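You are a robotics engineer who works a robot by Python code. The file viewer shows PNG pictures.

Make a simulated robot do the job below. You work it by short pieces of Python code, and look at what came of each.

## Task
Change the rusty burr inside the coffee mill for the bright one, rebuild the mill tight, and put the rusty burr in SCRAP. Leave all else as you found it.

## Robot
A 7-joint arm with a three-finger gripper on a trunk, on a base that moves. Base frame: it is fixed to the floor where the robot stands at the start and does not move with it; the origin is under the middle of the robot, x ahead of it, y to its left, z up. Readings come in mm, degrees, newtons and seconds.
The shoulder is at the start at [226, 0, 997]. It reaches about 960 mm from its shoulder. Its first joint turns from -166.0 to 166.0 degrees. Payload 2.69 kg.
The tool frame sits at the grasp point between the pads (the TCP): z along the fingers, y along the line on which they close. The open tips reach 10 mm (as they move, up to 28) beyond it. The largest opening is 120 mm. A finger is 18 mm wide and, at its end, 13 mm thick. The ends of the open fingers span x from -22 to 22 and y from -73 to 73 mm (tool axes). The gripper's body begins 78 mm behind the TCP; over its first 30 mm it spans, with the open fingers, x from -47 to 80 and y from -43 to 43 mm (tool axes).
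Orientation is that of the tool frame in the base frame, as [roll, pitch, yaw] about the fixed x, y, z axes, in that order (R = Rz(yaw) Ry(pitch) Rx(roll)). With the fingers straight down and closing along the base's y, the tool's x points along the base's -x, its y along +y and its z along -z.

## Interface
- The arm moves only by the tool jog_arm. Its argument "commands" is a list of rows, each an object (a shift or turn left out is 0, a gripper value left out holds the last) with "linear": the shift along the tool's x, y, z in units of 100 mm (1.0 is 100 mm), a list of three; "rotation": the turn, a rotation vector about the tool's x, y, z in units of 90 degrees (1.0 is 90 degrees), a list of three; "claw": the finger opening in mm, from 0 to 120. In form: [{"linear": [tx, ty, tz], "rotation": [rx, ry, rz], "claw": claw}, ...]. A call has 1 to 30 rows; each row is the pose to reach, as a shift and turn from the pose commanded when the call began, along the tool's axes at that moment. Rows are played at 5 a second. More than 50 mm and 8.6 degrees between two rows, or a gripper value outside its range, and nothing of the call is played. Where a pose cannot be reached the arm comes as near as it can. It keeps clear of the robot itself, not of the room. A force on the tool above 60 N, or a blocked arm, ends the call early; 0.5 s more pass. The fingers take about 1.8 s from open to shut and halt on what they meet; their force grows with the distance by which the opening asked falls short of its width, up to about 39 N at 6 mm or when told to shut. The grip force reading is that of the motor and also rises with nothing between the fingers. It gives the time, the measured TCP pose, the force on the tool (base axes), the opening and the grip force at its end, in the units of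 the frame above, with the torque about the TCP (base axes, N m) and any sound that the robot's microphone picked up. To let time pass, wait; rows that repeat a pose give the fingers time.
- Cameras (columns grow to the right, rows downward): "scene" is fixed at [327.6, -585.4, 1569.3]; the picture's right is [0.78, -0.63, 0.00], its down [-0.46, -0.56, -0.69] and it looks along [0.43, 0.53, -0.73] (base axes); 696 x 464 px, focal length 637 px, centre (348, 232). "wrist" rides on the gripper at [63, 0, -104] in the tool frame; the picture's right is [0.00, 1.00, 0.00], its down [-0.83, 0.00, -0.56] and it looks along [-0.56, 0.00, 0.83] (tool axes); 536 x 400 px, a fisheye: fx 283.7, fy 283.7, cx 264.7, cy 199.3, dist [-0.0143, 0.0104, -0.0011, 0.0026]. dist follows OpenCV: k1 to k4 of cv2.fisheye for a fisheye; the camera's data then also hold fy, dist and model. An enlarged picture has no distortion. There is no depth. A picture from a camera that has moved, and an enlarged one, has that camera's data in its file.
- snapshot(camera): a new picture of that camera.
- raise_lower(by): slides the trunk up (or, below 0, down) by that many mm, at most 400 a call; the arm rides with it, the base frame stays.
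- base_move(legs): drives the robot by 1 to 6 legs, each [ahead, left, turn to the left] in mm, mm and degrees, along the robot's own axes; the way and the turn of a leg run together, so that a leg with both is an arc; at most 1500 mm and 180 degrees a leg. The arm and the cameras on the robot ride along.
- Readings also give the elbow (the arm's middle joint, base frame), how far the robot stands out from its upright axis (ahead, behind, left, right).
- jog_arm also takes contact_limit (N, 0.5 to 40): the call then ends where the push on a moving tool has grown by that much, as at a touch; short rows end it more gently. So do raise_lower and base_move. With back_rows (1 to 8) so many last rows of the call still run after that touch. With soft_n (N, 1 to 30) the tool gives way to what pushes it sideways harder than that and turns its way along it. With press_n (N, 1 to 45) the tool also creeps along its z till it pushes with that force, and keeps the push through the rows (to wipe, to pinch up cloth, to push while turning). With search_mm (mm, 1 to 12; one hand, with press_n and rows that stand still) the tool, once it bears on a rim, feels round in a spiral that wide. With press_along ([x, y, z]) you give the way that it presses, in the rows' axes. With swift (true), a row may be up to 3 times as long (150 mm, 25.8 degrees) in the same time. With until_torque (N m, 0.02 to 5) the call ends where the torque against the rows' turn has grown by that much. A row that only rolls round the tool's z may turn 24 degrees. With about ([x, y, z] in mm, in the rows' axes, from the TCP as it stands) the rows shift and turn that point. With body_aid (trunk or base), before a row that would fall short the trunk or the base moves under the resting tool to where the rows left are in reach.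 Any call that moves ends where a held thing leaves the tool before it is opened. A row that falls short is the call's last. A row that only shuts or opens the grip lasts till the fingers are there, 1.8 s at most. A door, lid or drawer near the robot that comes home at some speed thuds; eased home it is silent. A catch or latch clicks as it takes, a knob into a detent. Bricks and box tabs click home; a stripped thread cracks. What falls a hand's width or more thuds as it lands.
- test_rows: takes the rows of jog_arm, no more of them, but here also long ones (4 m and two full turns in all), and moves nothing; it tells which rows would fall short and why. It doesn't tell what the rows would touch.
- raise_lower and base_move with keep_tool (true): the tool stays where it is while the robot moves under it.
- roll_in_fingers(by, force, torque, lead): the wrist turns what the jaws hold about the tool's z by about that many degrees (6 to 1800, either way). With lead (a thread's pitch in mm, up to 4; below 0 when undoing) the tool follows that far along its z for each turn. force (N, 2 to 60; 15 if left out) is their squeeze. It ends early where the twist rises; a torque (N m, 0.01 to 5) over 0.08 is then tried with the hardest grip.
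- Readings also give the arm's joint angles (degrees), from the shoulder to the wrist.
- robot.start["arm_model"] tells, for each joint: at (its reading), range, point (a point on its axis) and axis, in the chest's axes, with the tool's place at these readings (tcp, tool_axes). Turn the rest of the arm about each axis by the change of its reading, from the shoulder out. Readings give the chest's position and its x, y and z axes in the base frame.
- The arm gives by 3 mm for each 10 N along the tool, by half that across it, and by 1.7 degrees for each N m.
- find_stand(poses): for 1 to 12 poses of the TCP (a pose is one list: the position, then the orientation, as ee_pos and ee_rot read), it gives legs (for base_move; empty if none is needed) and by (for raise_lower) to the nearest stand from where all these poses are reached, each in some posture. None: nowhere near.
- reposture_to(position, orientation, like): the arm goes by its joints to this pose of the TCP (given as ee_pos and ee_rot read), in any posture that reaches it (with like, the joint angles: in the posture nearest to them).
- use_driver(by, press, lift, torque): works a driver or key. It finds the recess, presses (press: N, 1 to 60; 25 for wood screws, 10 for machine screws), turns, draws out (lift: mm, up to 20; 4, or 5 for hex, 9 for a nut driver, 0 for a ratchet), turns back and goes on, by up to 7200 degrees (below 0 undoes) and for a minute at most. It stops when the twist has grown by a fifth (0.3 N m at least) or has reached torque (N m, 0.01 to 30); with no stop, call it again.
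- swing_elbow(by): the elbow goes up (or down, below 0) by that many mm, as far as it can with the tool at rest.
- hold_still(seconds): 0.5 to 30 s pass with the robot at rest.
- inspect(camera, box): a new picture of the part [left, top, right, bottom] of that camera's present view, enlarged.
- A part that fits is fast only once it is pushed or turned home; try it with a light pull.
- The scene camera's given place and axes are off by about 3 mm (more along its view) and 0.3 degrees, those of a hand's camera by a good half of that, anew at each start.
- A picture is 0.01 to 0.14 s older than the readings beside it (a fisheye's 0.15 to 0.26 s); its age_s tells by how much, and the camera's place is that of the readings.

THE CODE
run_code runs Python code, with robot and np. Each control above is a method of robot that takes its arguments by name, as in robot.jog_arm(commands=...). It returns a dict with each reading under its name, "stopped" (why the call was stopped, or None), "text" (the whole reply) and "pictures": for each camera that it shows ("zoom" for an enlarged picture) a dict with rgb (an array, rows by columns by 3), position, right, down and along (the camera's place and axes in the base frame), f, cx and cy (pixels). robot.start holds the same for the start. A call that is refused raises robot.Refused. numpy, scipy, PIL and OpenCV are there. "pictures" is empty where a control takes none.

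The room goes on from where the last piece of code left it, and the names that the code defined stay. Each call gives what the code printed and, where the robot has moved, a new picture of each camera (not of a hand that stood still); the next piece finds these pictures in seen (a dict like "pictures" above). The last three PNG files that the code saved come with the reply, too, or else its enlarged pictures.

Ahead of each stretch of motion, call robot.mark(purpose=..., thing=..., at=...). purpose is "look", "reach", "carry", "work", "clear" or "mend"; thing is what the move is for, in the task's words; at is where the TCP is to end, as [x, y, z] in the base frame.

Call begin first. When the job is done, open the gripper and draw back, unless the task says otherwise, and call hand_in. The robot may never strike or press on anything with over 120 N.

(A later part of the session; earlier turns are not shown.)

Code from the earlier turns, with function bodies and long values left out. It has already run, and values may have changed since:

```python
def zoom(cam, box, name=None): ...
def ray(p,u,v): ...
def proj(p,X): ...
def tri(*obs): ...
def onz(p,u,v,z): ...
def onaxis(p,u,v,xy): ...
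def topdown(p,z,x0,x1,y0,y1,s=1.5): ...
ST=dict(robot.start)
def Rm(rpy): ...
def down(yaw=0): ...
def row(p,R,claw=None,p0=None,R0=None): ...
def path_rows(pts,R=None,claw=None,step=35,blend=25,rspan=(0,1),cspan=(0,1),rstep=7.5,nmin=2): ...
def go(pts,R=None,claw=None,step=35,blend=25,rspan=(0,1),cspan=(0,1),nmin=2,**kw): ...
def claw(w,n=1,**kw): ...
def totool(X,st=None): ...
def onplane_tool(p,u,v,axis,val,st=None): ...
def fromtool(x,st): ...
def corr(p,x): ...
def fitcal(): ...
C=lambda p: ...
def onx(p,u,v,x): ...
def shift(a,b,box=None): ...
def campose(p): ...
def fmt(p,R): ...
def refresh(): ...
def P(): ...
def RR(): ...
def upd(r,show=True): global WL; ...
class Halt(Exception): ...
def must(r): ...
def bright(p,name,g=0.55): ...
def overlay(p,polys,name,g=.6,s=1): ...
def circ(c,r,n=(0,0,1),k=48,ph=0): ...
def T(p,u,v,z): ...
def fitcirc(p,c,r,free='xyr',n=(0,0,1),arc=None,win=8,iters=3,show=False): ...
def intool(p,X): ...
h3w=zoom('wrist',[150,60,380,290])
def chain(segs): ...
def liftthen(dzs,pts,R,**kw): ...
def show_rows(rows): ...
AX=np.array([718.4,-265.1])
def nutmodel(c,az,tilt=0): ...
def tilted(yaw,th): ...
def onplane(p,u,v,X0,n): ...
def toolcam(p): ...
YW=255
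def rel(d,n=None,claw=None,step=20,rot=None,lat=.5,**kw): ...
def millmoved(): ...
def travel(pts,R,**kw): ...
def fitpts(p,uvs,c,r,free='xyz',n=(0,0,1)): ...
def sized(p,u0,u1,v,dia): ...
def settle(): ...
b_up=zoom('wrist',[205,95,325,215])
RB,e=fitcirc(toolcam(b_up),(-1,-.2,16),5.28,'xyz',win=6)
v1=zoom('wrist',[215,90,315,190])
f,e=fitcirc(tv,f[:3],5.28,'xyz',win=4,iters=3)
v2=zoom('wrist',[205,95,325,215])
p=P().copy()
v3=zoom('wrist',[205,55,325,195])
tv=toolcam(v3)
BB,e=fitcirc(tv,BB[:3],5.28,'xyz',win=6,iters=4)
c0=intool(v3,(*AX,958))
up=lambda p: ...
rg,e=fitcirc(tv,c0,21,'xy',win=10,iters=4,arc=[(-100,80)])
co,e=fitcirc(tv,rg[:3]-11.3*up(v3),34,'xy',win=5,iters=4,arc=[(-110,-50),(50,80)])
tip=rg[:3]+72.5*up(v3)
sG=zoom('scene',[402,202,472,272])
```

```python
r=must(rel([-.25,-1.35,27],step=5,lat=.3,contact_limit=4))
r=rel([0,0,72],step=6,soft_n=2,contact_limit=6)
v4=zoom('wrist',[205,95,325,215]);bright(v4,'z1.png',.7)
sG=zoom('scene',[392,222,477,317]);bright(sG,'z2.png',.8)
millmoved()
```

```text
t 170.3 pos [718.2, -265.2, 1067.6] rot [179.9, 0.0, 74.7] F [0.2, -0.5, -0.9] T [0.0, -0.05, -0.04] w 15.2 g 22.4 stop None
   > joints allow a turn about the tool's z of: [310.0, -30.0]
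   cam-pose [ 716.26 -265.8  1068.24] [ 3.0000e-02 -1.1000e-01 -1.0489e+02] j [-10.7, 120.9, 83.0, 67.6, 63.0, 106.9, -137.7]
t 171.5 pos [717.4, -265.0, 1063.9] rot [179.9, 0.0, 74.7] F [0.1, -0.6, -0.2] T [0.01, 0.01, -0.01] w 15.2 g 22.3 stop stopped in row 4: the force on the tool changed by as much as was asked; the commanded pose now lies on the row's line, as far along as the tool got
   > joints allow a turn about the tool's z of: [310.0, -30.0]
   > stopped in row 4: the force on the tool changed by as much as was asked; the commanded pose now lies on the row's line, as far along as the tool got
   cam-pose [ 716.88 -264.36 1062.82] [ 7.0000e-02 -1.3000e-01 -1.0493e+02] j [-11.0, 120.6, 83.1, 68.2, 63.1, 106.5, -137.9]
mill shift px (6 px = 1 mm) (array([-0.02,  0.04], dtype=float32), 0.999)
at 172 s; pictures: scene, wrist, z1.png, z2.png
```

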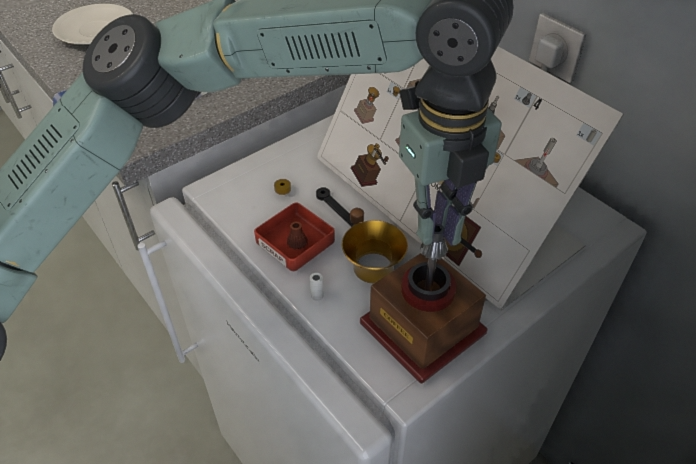

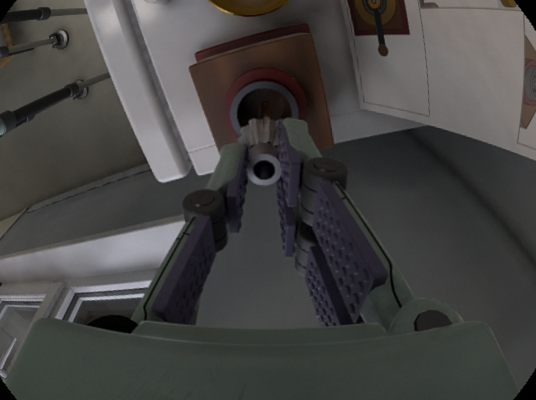

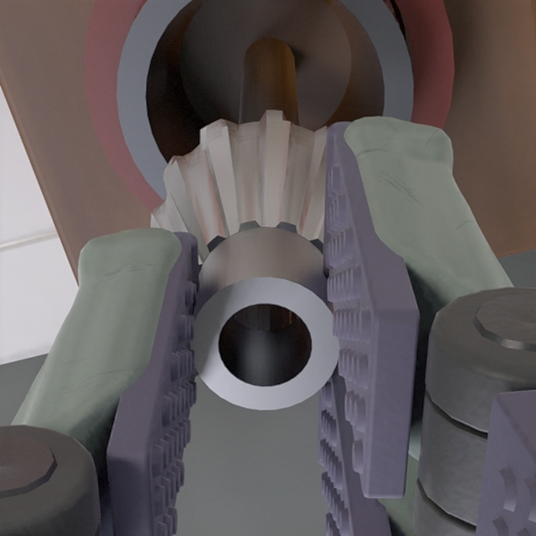

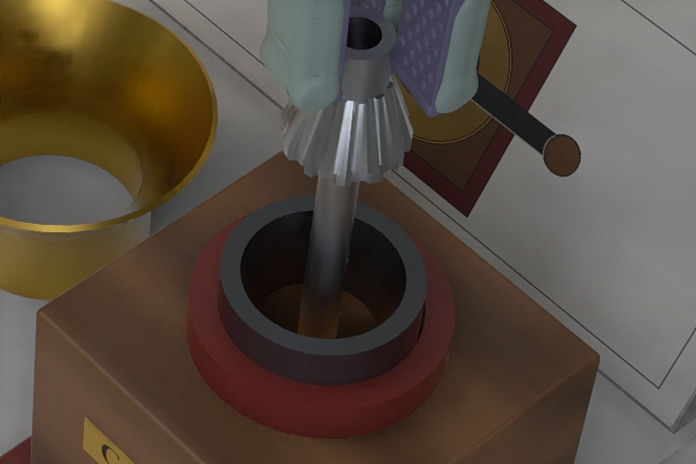

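```python
def shaft_in_tool(zq,box=[190,50,340,200],show='z1.png',arcs=([(-100,-25),(20,80)],[(-110,-50),(50,80)])):
    v=zoom('wrist',box);tv=toolcam(v);u=up(v)
    zc=.5*(campose(v)[0][2]+ST['ee_pos'][2])
    c0=np.array([0,-.5,zc-958])
    rg,e=fitcirc(tv,c0,21,'xy',win=10,iters=4,arc=arcs[0])
    co,e2=fitcirc(tv,rg[:3]+[.2,.7,0]-11.3*u,34,'xy',win=4,iters=4,arc=arcs[1])
    print('ring',rg,e,'collar',co,e2,'up',u.round(4))
    q=co[:3]+(zq-946.7)*u;print('shaft',q.round(2))
    if show: overlay(tv,[circ(rg[:3],21),circ(co[:3],34),circ(q,5)],show,s=1.6)
    return q,tv
q,tv=shaft_in_tool(1010)
print(fitcirc(tv,BB[:3],5.28,'xyz',win=6,iters=4))
print(fitcirc(tv,(0,0,105),21,'xyz',win=10,iters=4,arc=[(-115,85)]))
```

```text
ring [  0.48  -0.27 105.36  21.  ] 0.08 collar [  0.57   0.38 116.66  34.  ] 0.46 up [-3.0e-04  2.2e-03 -1.0e+00]
shaft [ 0.55  0.52 53.36]
(array([-0.44, -0.22, 15.83,  5.28]), 0.01)
(array([  0.34,  -0.31, 106.05,  21.  ]), 0.03)
at 172 s; pictures: z1.png
```

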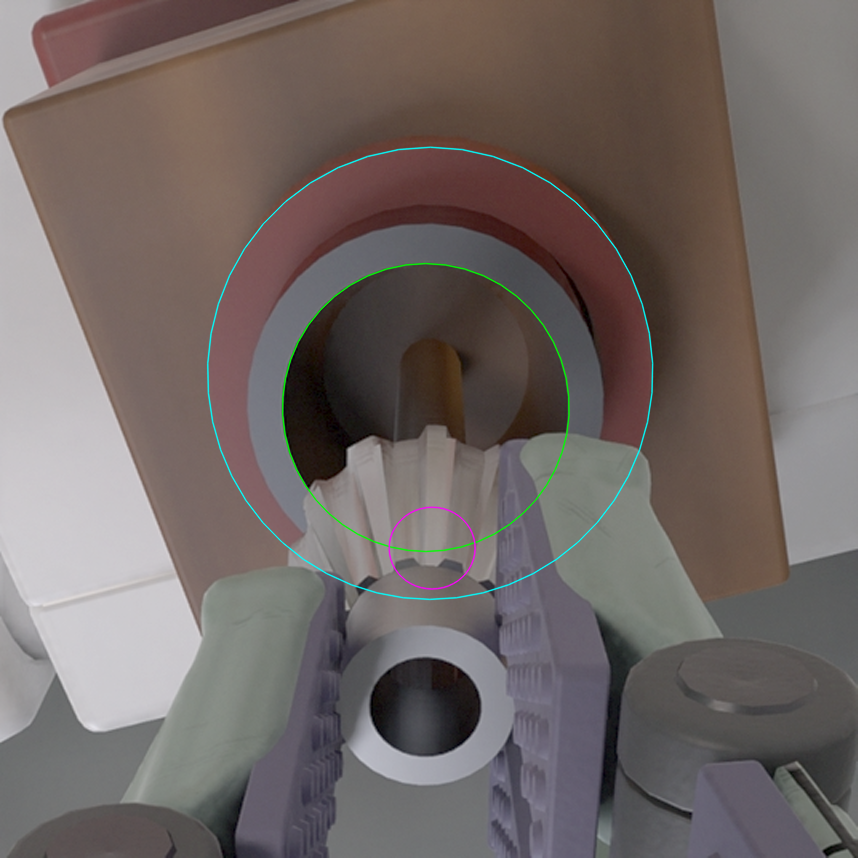

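```python
r=upd(robot.jog_arm(commands=[{'linear':[.006,.007,z/100]} for z in (-.3,.7,2,4,7)],contact_limit=5))
if not r['stopped']:
    r=rel([0,0,62],step=6,soft_n=2,contact_limit=6)
sG=zoom('scene',[392,222,477,317]);bright(sG,'z2.png',.8)
if r['ee_pos'][2]>1050: q,tv=shaft_in_tool(1010)
```

```text
t 172.9 pos [718.0, -265.2, 1063.7] rot [179.9, 0.0, 74.7] F [-0.4, -0.6, -0.6] T [-0.01, 0.01, 0.01] w 15.2 g 22.9 stop stopped in row 5: the force on the tool changed by as much as was asked; the commanded pose now lies on the row's line, as far along as the tool got
   > joints allow a turn about the tool's z of: [310.0, -30.0]
   > stopped in row 5: the force on the tool changed by as much as was asked; the commanded pose now lies on the row's line, as far along as the tool got
   cam-pose [ 717.71 -265.46 1063.53] [ 5.0000e-02 -1.1000e-01 -1.0495e+02] j [-10.9, 120.6, 83.2, 68.1, 63.1, 106.5, -137.8]
ring [  0.11  -0.72 105.61  21.  ] 0.07 collar [ 2.1000e-01 -4.0000e-02  1.1691e+02  3.4000e+01] 0.28 up [-4.0e-04  1.8e-03 -1.0e+00]
shaft [ 0.18  0.07 53.61]
at 173 s; pictures: scene, wrist, z2.png, z1.png
```

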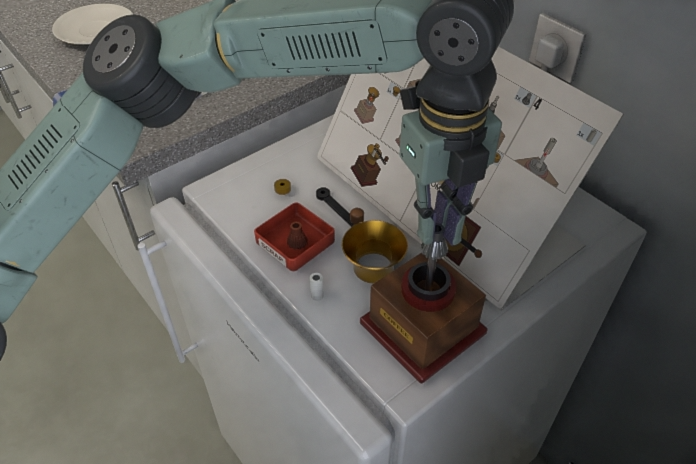

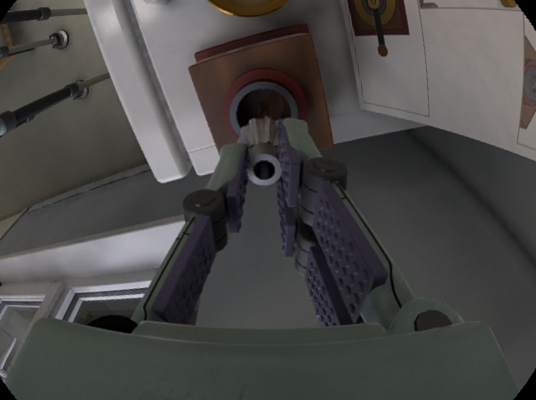

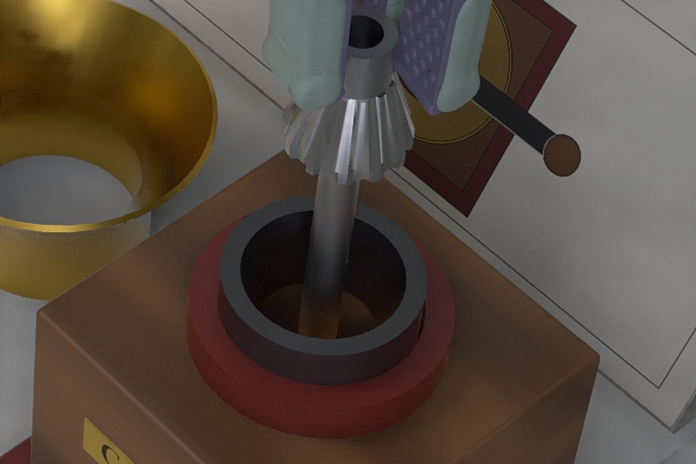

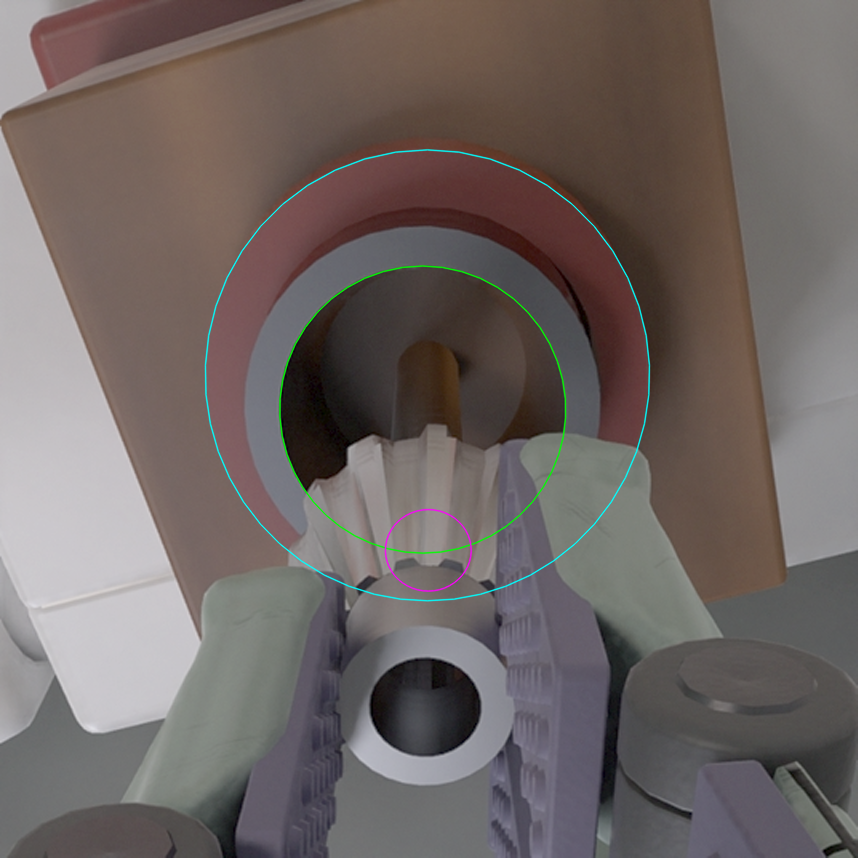

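```python
robot.mark(purpose='work',thing='bright burr',at=[718,-264.5,987])
r=upd(robot.jog_arm(commands=[{}]*3,press_n=5,search_mm=2))
sG=zoom('scene',[392,222,477,317]);bright(sG,'z2.png',.8)
v4=zoom('wrist',[205,95,325,215]);bright(v4,'z1.png',.7)
millmoved()
```

```text
t 191.2 pos [716.3, -265.9, 986.8] rot [179.7, -0.6, 73.8] F [-0.1, 0.6, 0.7] T [0.03, -0.02, -0.01] w 15.2 g 22.3 stop stopped in row 3: it sank and bears again, or is held from two sides; the commanded pose is now the measured one
   > mean force: [-0.17, 0.11, 1.79]
   > joints allow a turn about the tool's z of: [310.0, -30.0]
   > the tool went since the first touch: [-0.5, -0.6, -0.2]
   > stopped in row 3: it sank and bears again, or is held from two sides; the commanded pose is now the measured one
   cam-pose [ 717.37 -264.91  987.9 ] [   0.79   -0.16 -106.  ] j [-14.3, 116.1, 86.2, 78.4, 65.7, 98.6, -140.6]
mill shift px (6 px = 1 mm) (array([0.01, 0.02], dtype=float32), 1.0)
at 191 s; pictures: scene, wrist, z2.png, z1.png
```

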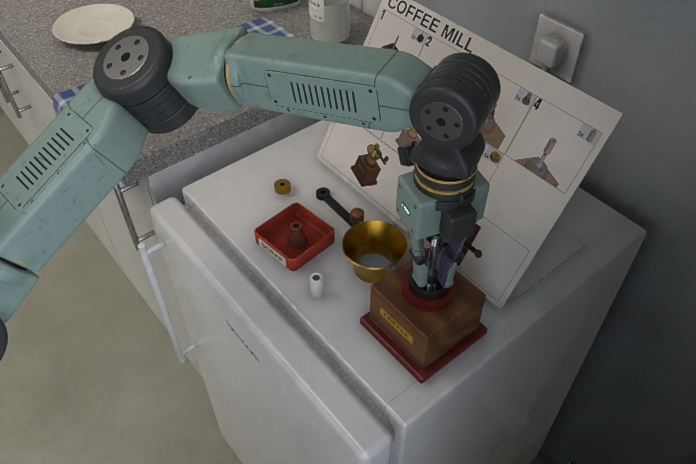

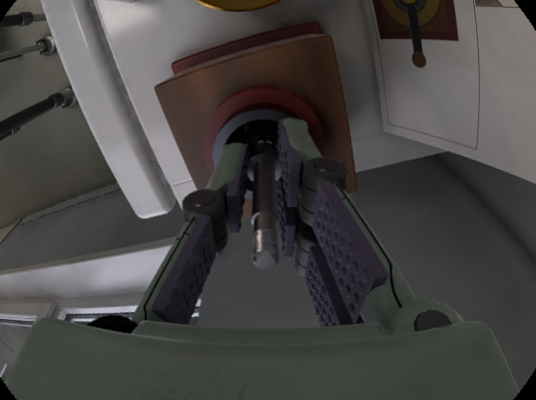

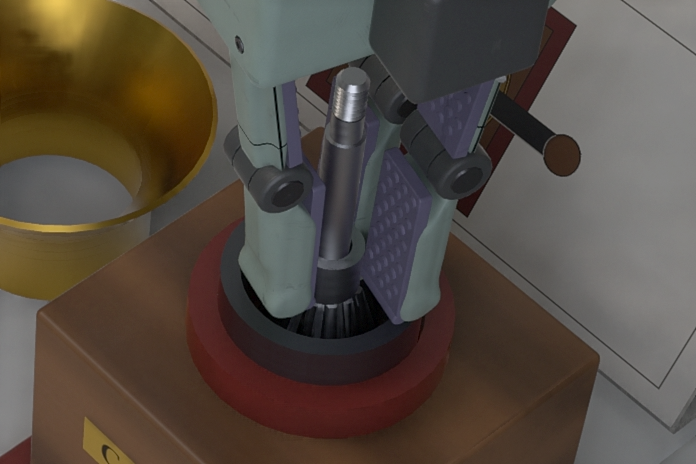

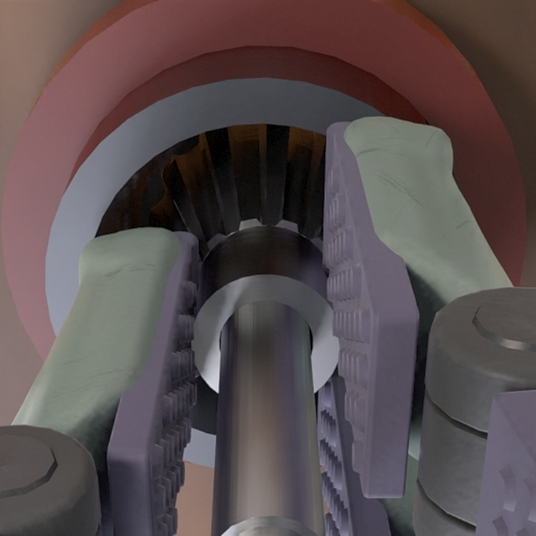

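```python
robot.mark(purpose='reach',thing='sleeve of the coffee mill',at=[641.3,-128.5,885])
r=must(upd(robot.jog_arm(commands=[{'claw':22},{'claw':30}])))
p=P().copy()
travel([p+[0,0,110],(641.3,-128.5,1085),(641.3,-128.5,928)],down(260),step=36,blend=[25,70],rspan=(.25,.8))
settle()
v1=zoom('wrist',[215,90,315,190]);tv=toolcam(v1)
c0=intool(v1,(641,-129,890));print(c0)
f,e=fitcirc(tv,c0,5.28,'xy',win=20,iters=4);f,e=fitcirc(tv,f[:3],5.28,'xyr',win=4,iters=3);print(f,e)
overlay(tv,[circ(f[:3],5.28),circ(f[:3],9),circ(f[:3]+[0,0,39],9)],'z1.png')
sH=zoom('scene',[382,192,487,317])
overlay(C(sH),[circ((*AX,971),8.5),circ((*AX,958),26)],'z2.png',s=1.5)
```

```text
t 192.2 pos [716.2, -266.3, 987.1] rot [179.7, -0.5, 73.8] F [0.5, -0.2, 2.4] T [0.01, 0.03, -0.01] w 29.8 g 0.1 stop None
   > mean force: [-0.12, 0.4, 0.33]
   > joints allow a turn about the tool's z of: [310.0, -30.0]
   cam-pose [ 717.23 -265.16  988.24] [   0.76   -0.19 -106.04] j [-14.2, 116.1, 86.2, 78.4, 65.7, 98.6, -140.6]
[(717, -265, 995), (717, -265, 1015), (717, -265, 1047), (717, -265, 1081), (704, -242, 1096), (687, -212, 1093), (671, -182, 1090), (656, -155, 1079), (645, -135, 1054), (641, -129, 1021), (641, -128, 987), (641, -128, 955), (641, -128, 935), (641, -128, 928)]
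t 195.5 pos [640.7, -130.6, 925.8] rot [-180.0, -0.1, 79.8] F [0.5, 0.2, 0.6] T [0.02, 0.02, -0.01] w 29.8 g 0.0 stop None
   > joints allow a turn about the tool's z of: [330.0, -20.0]
   cam-pose [ 642.36 -128.68  926.12] [-2.000e-02  1.500e-01 -9.993e+01] j [-41.8, 108.9, 77.2, 110.9, 67.7, 94.7, -152.0]
   settled [ 642.29 -128.61  926.53] [-1.000e-02  1.300e-01 -9.993e+01] [640.6, -130.5, 926.3] meanF [0.23, -0.25, -0.44] T [0.0, 0.01, 0.01]
[-0.65 -1.15 36.53]
[-6.300e-01  3.000e-02  3.653e+01  5.380e+00] 0.01
at 196 s; pictures: scene, wrist, z1.png, z2.png
```

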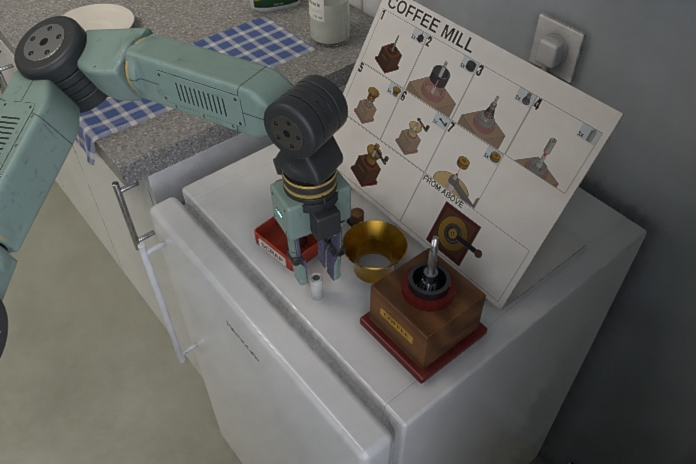

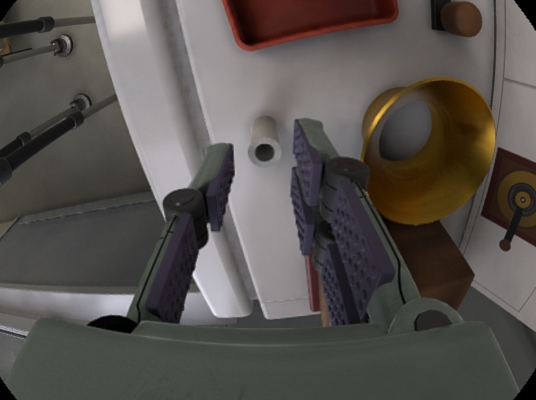

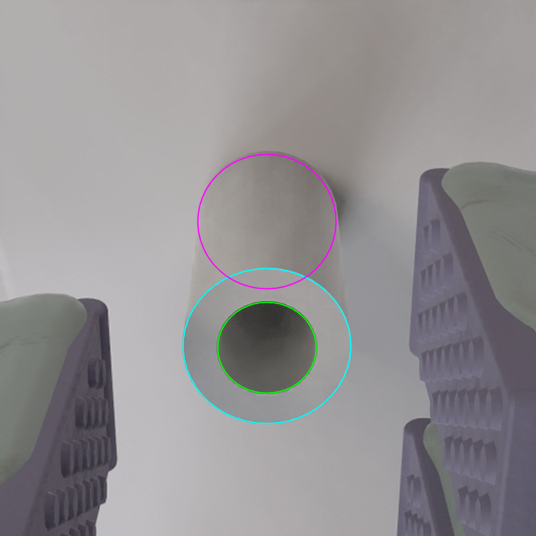

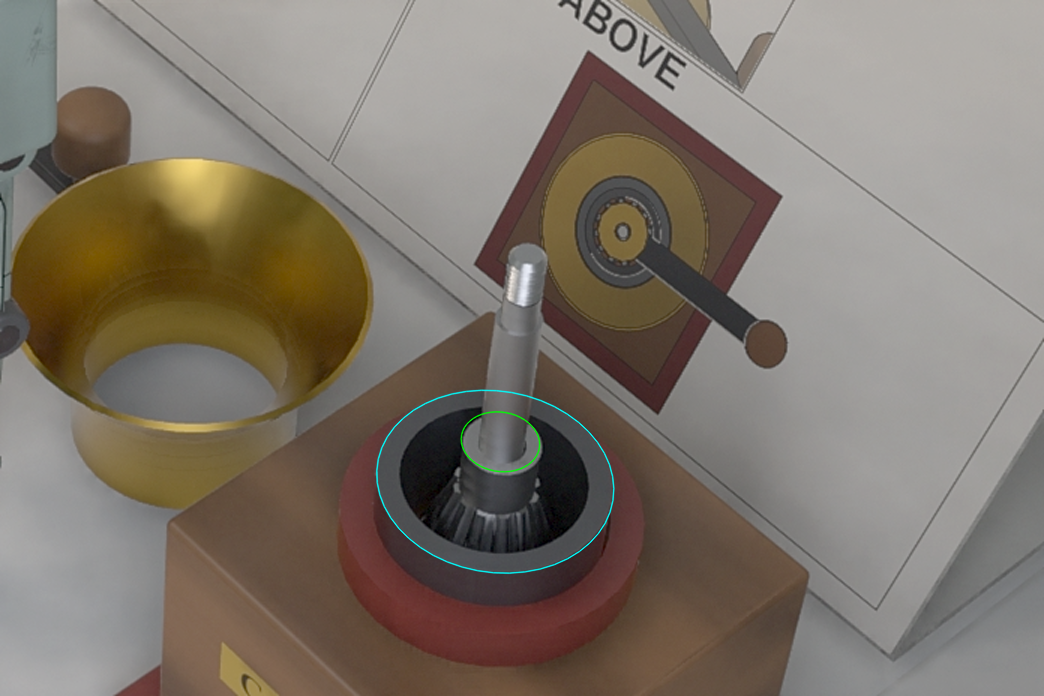

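```python
r=must(rel(f[:3]-[-0.8,-0.2,-4.5],claw=26,step=18))
r=must(claw(12))
v2=zoom('wrist',[210,130,320,240]);tv=toolcam(v2)
SL,e=fitcirc(tv,(-.8,-.2,-4.5),5.38,'xy',win=14,iters=3);SL,e=fitcirc(tv,SL[:3],5.38,'xyz',win=5,iters=4);print('sleeve in hand',SL,e)
assert abs(SL[2]+4.5)<3.5 and 16<ST['width']<18.5
robot.mark(purpose='carry',thing='sleeve of the coffee mill',at=[718,-264.8,1005])
p=P().copy()
travel([p+[0,0,212],(717.8,-264.8,1100),(717.8,-264.8,1076)],down(YW),step=36,blend=[70,20],rspan=(.25,.8))
settle()
q,tv=shaft_in_tool(1030.5,box=[190,50,340,220])
SL,e=fitcirc(tv,SL[:3],5.38,'xyz',win=5,iters=4);print('sleeve in hand',SL,e)
v3=zoom('wrist',[210,110,320,220]);tv=toolcam(v3);print(fitcirc(tv,SL[:3],9,'xyz',win=5,iters=4))
overlay(tv,[circ(SL[:3],9),circ(SL[:3]+[0,0,39],9),circ(q+[0,0,21.5],5)],'z2.png',s=1.5)
```

```text
t 196.9 pos [641.0, -129.7, 884.7] rot [-180.0, -0.1, 79.8] F [1.2, 1.0, -0.5] T [-0.04, -0.03, 0.0] w 25.7 g 0.0 stop None
   > joints allow a turn about the tool's z of: [330.0, -20.0]
   cam-pose [ 641.74 -128.59  885.23] [-6.000e-02  2.000e-02 -9.993e+01] j [-42.1, 106.5, 81.2, 113.5, 71.3, 91.3, -152.8]
t 198.0 pos [641.0, -129.6, 884.7] rot [-180.0, -0.1, 79.8] F [0.2, 0.3, -0.4] T [0.01, 0.02, 0.05] w 16.7 g 22.4 stop None
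   > mean force: [-0.11, -0.03, -0.05]
   > joints allow a turn about the tool's z of: [330.0, -20.0]
   cam-pose [ 641.76 -128.53  885.25] [-6.000e-02 -0.000e+00 -9.993e+01] j [-42.1, 106.5, 81.2, 113.6, 71.3, 91.3, -152.8]
sleeve in hand [-1.4  -0.22 -3.85  5.38] 0.05
[(642, -129, 892), (642, -129, 912), (642, -129, 945), (642, -129, 979), (642, -129, 1013), (642, -130, 1047), (649, -142, 1078), (663, -168, 1095), (680, -197, 1099), (697, -227, 1099), (712, -255, 1098), (718, -265, 1083), (718, -265, 1076)]
t 201.0 pos [719.6, -267.5, 1076.8] rot [-179.9, -0.1, 75.1] F [-0.9, -0.2, 0.5] T [0.03, -0.03, 0.0] w 16.7 g 22.7 stop None
   > joints allow a turn about the tool's z of: [310.0, -30.0]
   cam-pose [ 719.6  -265.41 1076.22] [-2.0000e-02  1.0000e-02 -1.0449e+02] j [-9.4, 120.3, 81.7, 65.3, 64.6, 109.0, -137.6]
   settled [ 719.62 -265.53 1076.34] [-6.0000e-02  2.0000e-02 -1.0451e+02] [719.6, -267.6, 1076.9] meanF [0.01, 0.6, -0.03] T [0.0, 0.0, 0.01]
ring [  0.42  -2.07 118.62  21.  ] 0.05 collar [  0.72  -1.38 129.92  34.  ] 0.25 up [-6.e-04 -8.e-04 -1.e+00]
shaft [ 0.67 -1.45 46.12]
sleeve in hand [-1.57 -0.25 -3.56  5.38] 0.11
(array([-0.85, -0.2 , -4.77,  9.  ]), 0.01)
at 201 s; pictures: scene, wrist, z1.png, z2.png
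```

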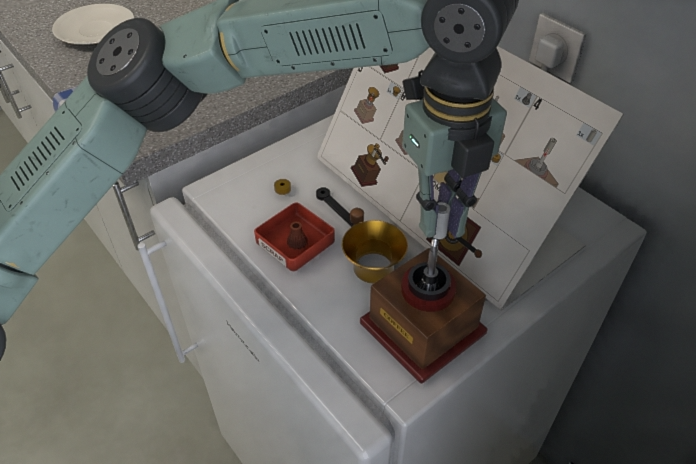

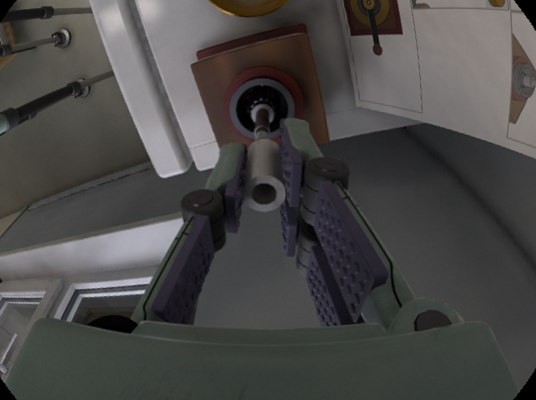

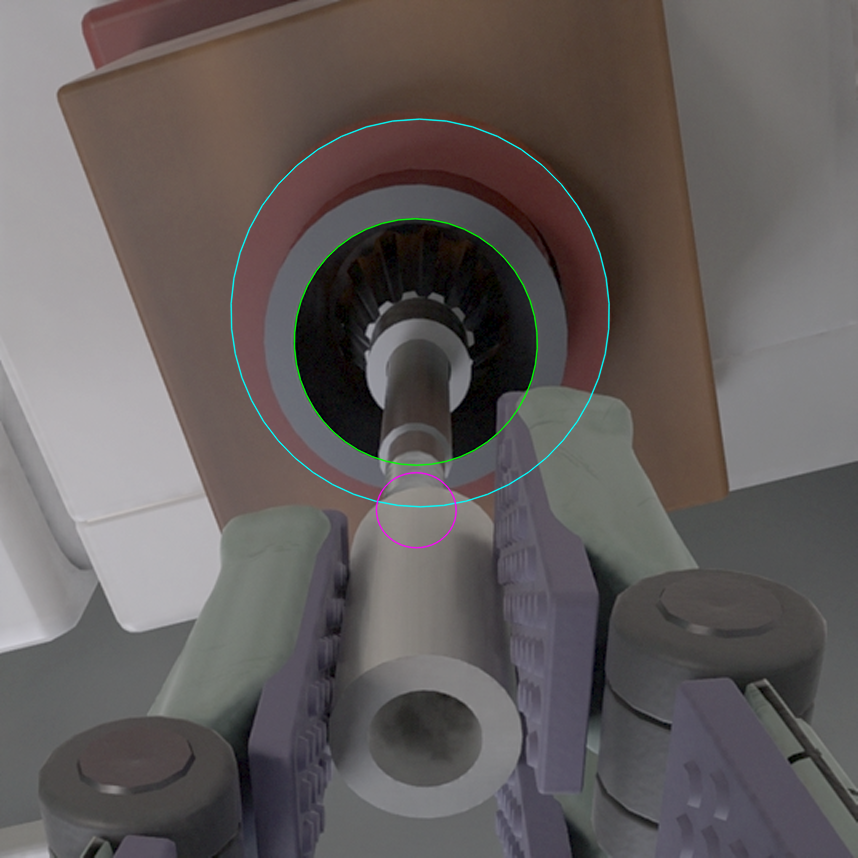

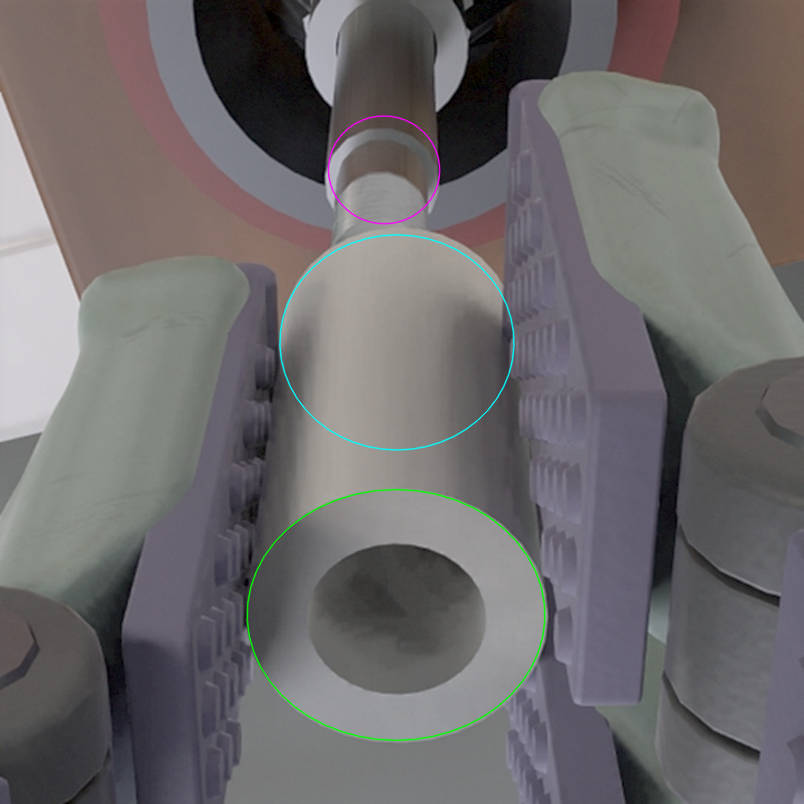

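```python
r=must(rel([1.1,-1.2,27],step=5,lat=.3,contact_limit=4))
settle()
q,tv=shaft_in_tool(1011,box=[190,50,340,220],arcs=([(-100,-25),(15,60)],[(-95,-50),(30,55)]))
d=q[:2]-[-0.6,-0.2];print(d);assert np.linalg.norm(d)<1.6
r=upd(robot.jog_arm(commands=[{'linear':[d[0]/100,d[1]/100,z/100]} for z in (1.5,3,5,7,10)],contact_limit=7))
if not r['stopped']:
    r=rel([0,0,P()[2]-1001],step=5,soft_n=2,contact_limit=5)
sG=zoom('scene',[392,222,477,317]);bright(sG,'z2.png',.8)
v4=zoom('wrist',[210,130,320,240]);bright(v4,'z3.png',.7)
```

```text
t 203.4 pos [717.7, -263.8, 1050.2] rot [-179.9, -0.1, 75.1] F [-0.9, 0.1, -0.2] T [0.01, -0.01, -0.03] w 16.7 g 22.4 stop None
   > joints allow a turn about the tool's z of: [310.0, -30.0]
   cam-pose [ 718.   -263.16 1049.17] [-1.0000e-02  2.3000e-01 -1.0468e+02] j [-11.5, 117.7, 81.0, 70.1, 65.9, 106.9, -139.6]
   settled [ 717.86 -263.3  1049.4 ] [-3.000e-02  2.200e-01 -1.047e+02] [717.6, -263.9, 1050.4] meanF [-0.1, -0.21, -0.03] T [0.0, -0.02, 0.01]
ring [-1.71 -0.71 91.9  21.  ] 0.0 collar [ -0.96   0.11 103.2   34.  ] 0.45 up [ 0.0016 -0.0029 -1.    ]
shaft [-0.86 -0.08 38.9 ]
[-0.25640493  0.12378237]
t 205.3 pos [717.7, -264.1, 1039.5] rot [-179.9, -0.1, 75.1] F [-0.4, -0.5, -0.3] T [-0.01, 0.0, -0.01] w 16.7 g 22.7 stop None
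   > joints allow a turn about the tool's z of: [310.0, -30.0]
   cam-pose [ 717.54 -263.34 1039.98] [ 9.0000e-02  1.0000e-01 -1.0469e+02] j [-12.1, 117.1, 81.3, 71.7, 66.1, 105.8, -140.2]
t 208.0 pos [718.6, -264.3, 1006.7] rot [-179.9, -0.1, 75.1] F [0.5, 1.0, -0.5] T [0.03, 0.01, 0.01] w 16.7 g 22.1 stop stopped in row 11: the force on the tool changed by as much as was asked; the commanded pose now lies on the row's line, as far along as the tool got
   > joints allow a turn about the tool's z of: [310.0, -30.0]
   > stopped in row 11: the force on the tool changed by as much as was asked; the commanded pose now lies on the row's line, as far along as the tool got
   cam-pose [ 716.91 -263.83 1007.05] [-2.0000e-02  1.1000e-01 -1.0468e+02] j [-13.6, 114.9, 82.5, 75.9, 67.1, 102.7, -141.7]
at 208 s; pictures: scene, wrist, z1.png, z2.png, z3.png
```

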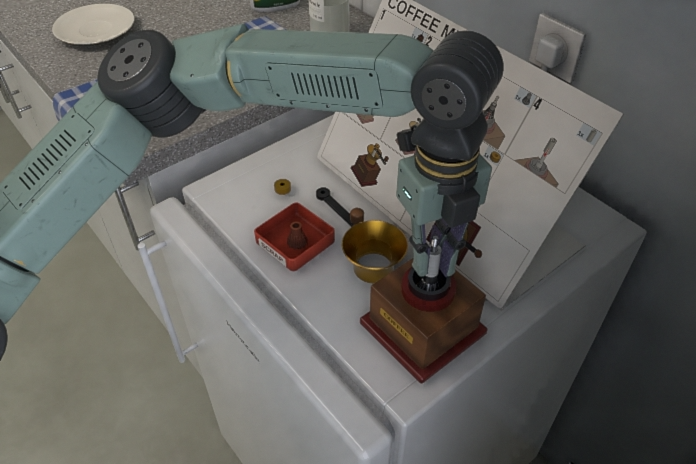

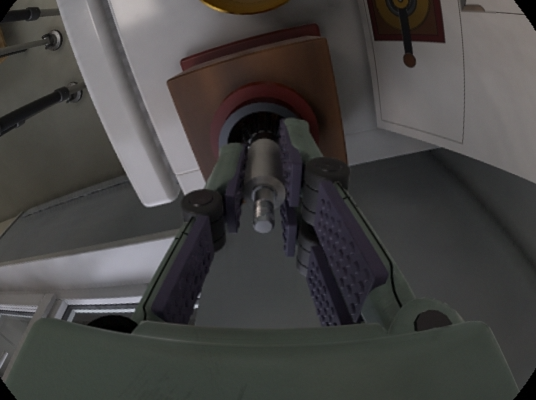

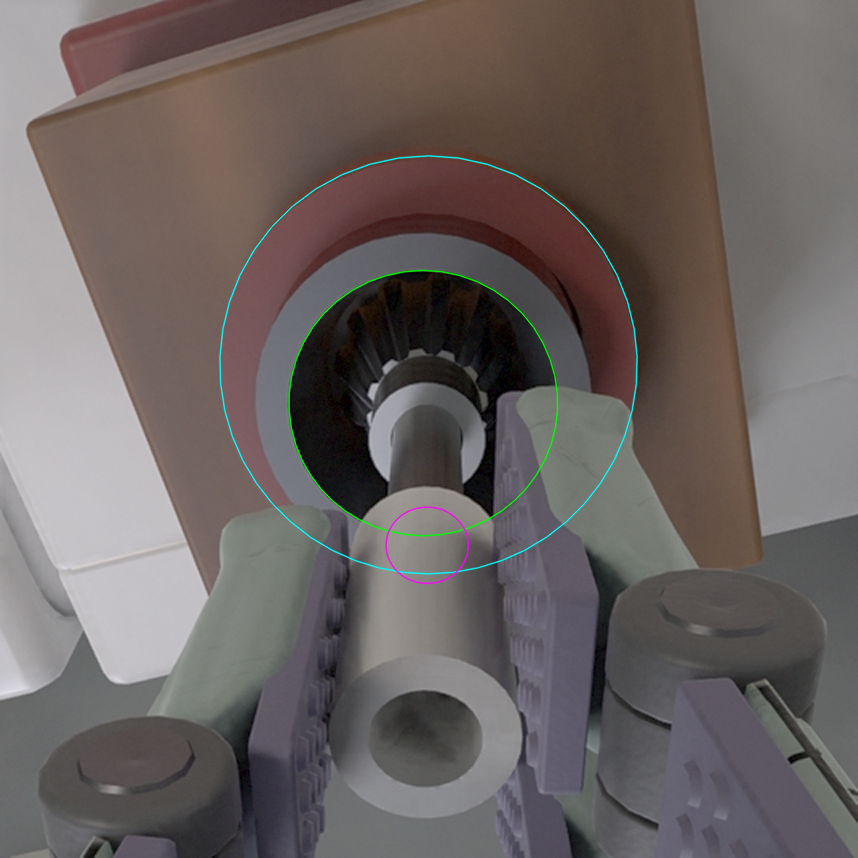

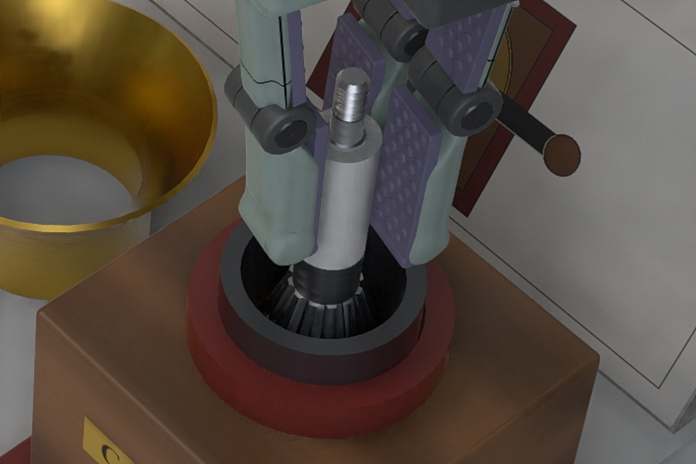

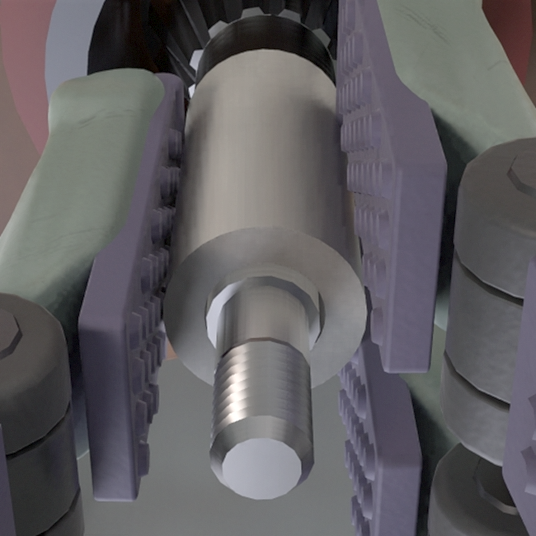

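```python
robot.mark(purpose='reach',thing='hopper of the coffee mill',at=[737.2,-141.2,908.5])
r=must(upd(robot.jog_arm(commands=[{'claw':23},{'claw':34}])))
p=P().copy()
travel([p+[0,0,78],(737.2,-141.2,1080),(737.2,-141.2,938)],down(268),claw=110,step=34,blend=[22,55],rspan=(.2,.8),cspan=(.03,1))
settle()
# the hopper as it sat in the hand on the mill
t3=toolcam(h3w);H0,e=fitcirc(t3,(0.5,-.6,5),44.85,'xyz',win=5,iters=4);print('then: rim',H0,e)
R0_,e=fitcirc(t3,H0[:3]+[0,-.5,41],21,'xyz',win=6,iters=4,arc=[(40,155),(205,280)]);print('then: ring',R0_,e)
v1=zoom('wrist',[170,50,360,240]);tv=toolcam(v1)
c0=intool(v1,(737.2,-141.2,902));print(c0)
f,e=fitcirc(tv,c0,44.85,'xyz',win=6,iters=5);print(f,e)
overlay(tv,[circ(f[:3],44.85)],'z1.png',s=1.5)
```

```text
t 208.9 pos [718.7, -264.3, 1006.6] rot [-179.9, -0.1, 75.1] F [1.0, 0.4, -0.4] T [-0.01, 0.02, 0.0] w 34.1 g 0.1 stop None
   > mean force: [0.35, -0.13, -0.05]
   > joints allow a turn about the tool's z of: [310.0, -30.0]
   cam-pose [ 716.91 -263.81 1006.94] [-1.0000e-02  1.1000e-01 -1.0468e+02] j [-13.6, 114.9, 82.5, 76.0, 67.1, 102.7, -141.7]
[(717, -264, 1014), (717, -264, 1033), (717, -264, 1065), (721, -242, 1084), (726, -209, 1083), (731, -177, 1079), (736, -150, 1061), (737, -141, 1029), (737, -141, 996), (737, -141, 965), (737, -141, 945), (737, -141, 938)]
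t 211.7 pos [737.7, -141.1, 936.9] rot [180.0, 0.2, 87.9] F [-0.4, 1.3, -0.6] T [0.02, 0.0, 0.0] w 110.1 g 0.0 stop None
   > joints allow a turn about the tool's z of: [320.0, -30.0]
   cam-pose [ 736.4  -139.99  935.89] [ -0.11  -0.17 -91.88] j [-32.5, 110.2, 83.7, 90.1, 69.7, 95.7, -147.7]
   settled [ 736.26 -139.94  936.13] [ -0.13  -0.19 -91.91] [737.6, -141.0, 937.1] meanF [-0.03, -0.26, -0.12] T [-0.01, -0.01, 0.0]
then: rim [ 0.47 -0.38  4.3  44.85] 0.25
then: ring [-0.71 -0.07 47.57 21.  ] 0.02
[-1.11  0.95 34.13]
[ 0.48 -0.32 31.55 44.85] 0.24
at 212 s; pictures: scene, wrist, z1.png
```

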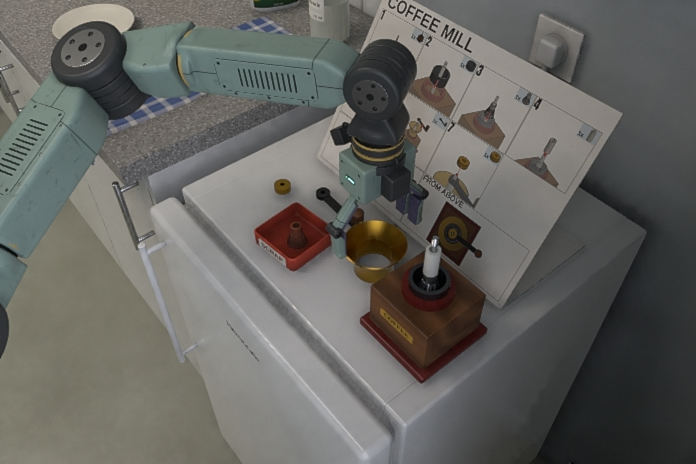

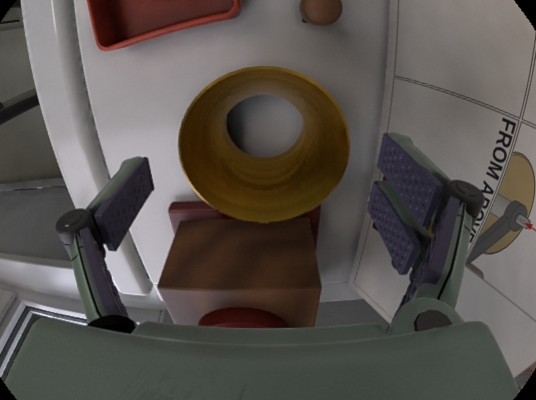

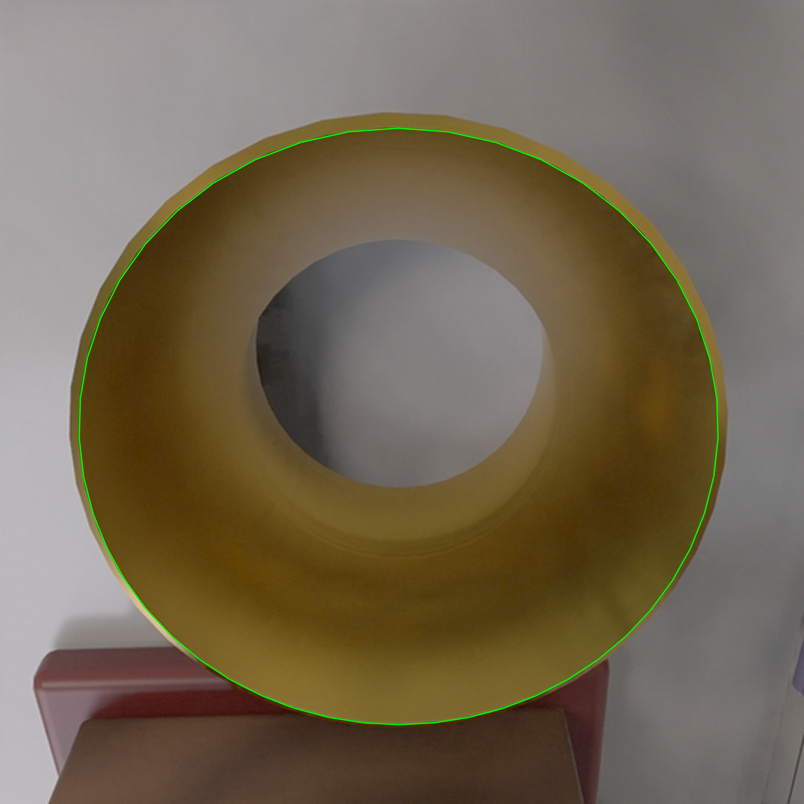

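```python
r=must(rel(f[:3]-H0[:3],claw=102,step=15))
r=must(claw(86))
v2=zoom('wrist',[150,60,380,290]);tv=toolcam(v2)
H1,e=fitcirc(tv,H0[:3],44.85,'xyz',win=5,iters=4);print('rim in hand',H1,e)
HB,e=fitcirc(tv,H1[:3]+[-1,0,54.5],27,'xyr',win=7,iters=4,arc=[(75,285)]);print('bottom in hand',HB,e)
assert np.abs(H1-H0).max()<2.5 and 91<ST['width']<94
robot.mark(purpose='carry',thing='hopper of the coffee mill',at=[718,-264.8,1005.5])
p=P().copy()
travel([p+[0,0,222],(718,-264.8,1130),(718,-264.8,1028)],down(268),step=28,blend=[50,22])
settle()
v3=zoom('wrist',[205,85,325,205]);tv=toolcam(v3)
rg,e=fitcirc(tv,(0,-.5,P()[2]-958),21,'xy',win=12,iters=4,arc=[(30,150),(210,330)]);rg,e=fitcirc(tv,rg[:3],21,'xyz',win=4,iters=4,arc=[(30,150),(210,330)]);print('ring',rg,e)
hb,e=fitcirc(tv,HB[:3],HB[3],'xyr',win=5,iters=4,arc=[(75,160),(200,285)]);print('bottom',hb,e)
overlay(tv,[circ(rg[:3],21),circ(hb[:3],hb[3])],'z1.png',s=1.5)
sG=zoom('scene',[392,222,477,317]);bright(sG,'z2.png',.7)
```

```text
t 213.0 pos [737.4, -141.5, 909.7] rot [180.0, 0.2, 87.9] F [0.0, 0.1, 0.0] T [0.01, 0.0, 0.03] w 102.1 g 0.0 stop None
   > joints allow a turn about the tool's z of: [320.0, -30.0]
   cam-pose [ 737.13 -140.42  909.55] [-9.000e-02 -1.200e-01 -9.182e+01] j [-32.7, 108.4, 85.6, 91.8, 71.4, 93.4, -148.4]
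t 214.2 pos [737.3, -141.8, 910.0] rot [-179.9, 0.2, 87.9] F [-0.6, 0.0, 0.1] T [-0.01, 0.04, 0.01] w 93.1 g 37.9 stop None
   > mean force: [-0.24, 0.05, 0.69]
   > joints allow a turn about the tool's z of: [320.0, -30.0]
   cam-pose [ 737.06 -140.7   909.84] [ -0.11  -0.1  -91.84] j [-32.6, 108.4, 85.6, 91.8, 71.3, 93.4, -148.3]
rim in hand [ 1.28 -0.5   5.43 44.85] 0.22
bottom in hand [ 0.3  -0.42 59.93 26.71] 0.09
[(737, -141, 915), (737, -141, 932), (737, -141, 958), (737, -141, 985), (737, -141, 1012), (737, -141, 1039), (737, -141, 1066), (737, -142, 1094), (735, -152, 1118), (732, -176, 1130), (728, -203, 1131), (723, -230, 1131), (719, -256, 1127), (718, -265, 1103), (718, -265, 1076), (718, -265, 1050), (718, -265, 1033), (718, -265, 1028)]
t 218.3 pos [719.3, -265.2, 1028.1] rot [180.0, 0.1, 87.9] F [-1.2, 0.6, -1.3] T [-0.01, -0.02, -0.01] w 93.1 g 38.0 stop None
   > joints allow a turn about the tool's z of: [320.0, -20.0]
   cam-pose [ 718.85 -263.27 1027.1 ] [ -0.    -0.   -91.86] j [-12.5, 116.4, 81.9, 73.0, 66.4, 104.5, -153.3]
   settled [ 718.96 -263.15 1027.49] [ 1.000e-02  0.000e+00 -9.187e+01] [719.3, -265.1, 1028.5] meanF [-0.12, 0.12, -0.77] T [-0.03, -0.01, 0.02]
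ring [-0.68 -2.03 69.46 21.  ] 0.2
bottom [ 0.27 -0.45 59.93 26.69] 0.09
at 219 s; pictures: scene, wrist, z1.png, z2.png
```

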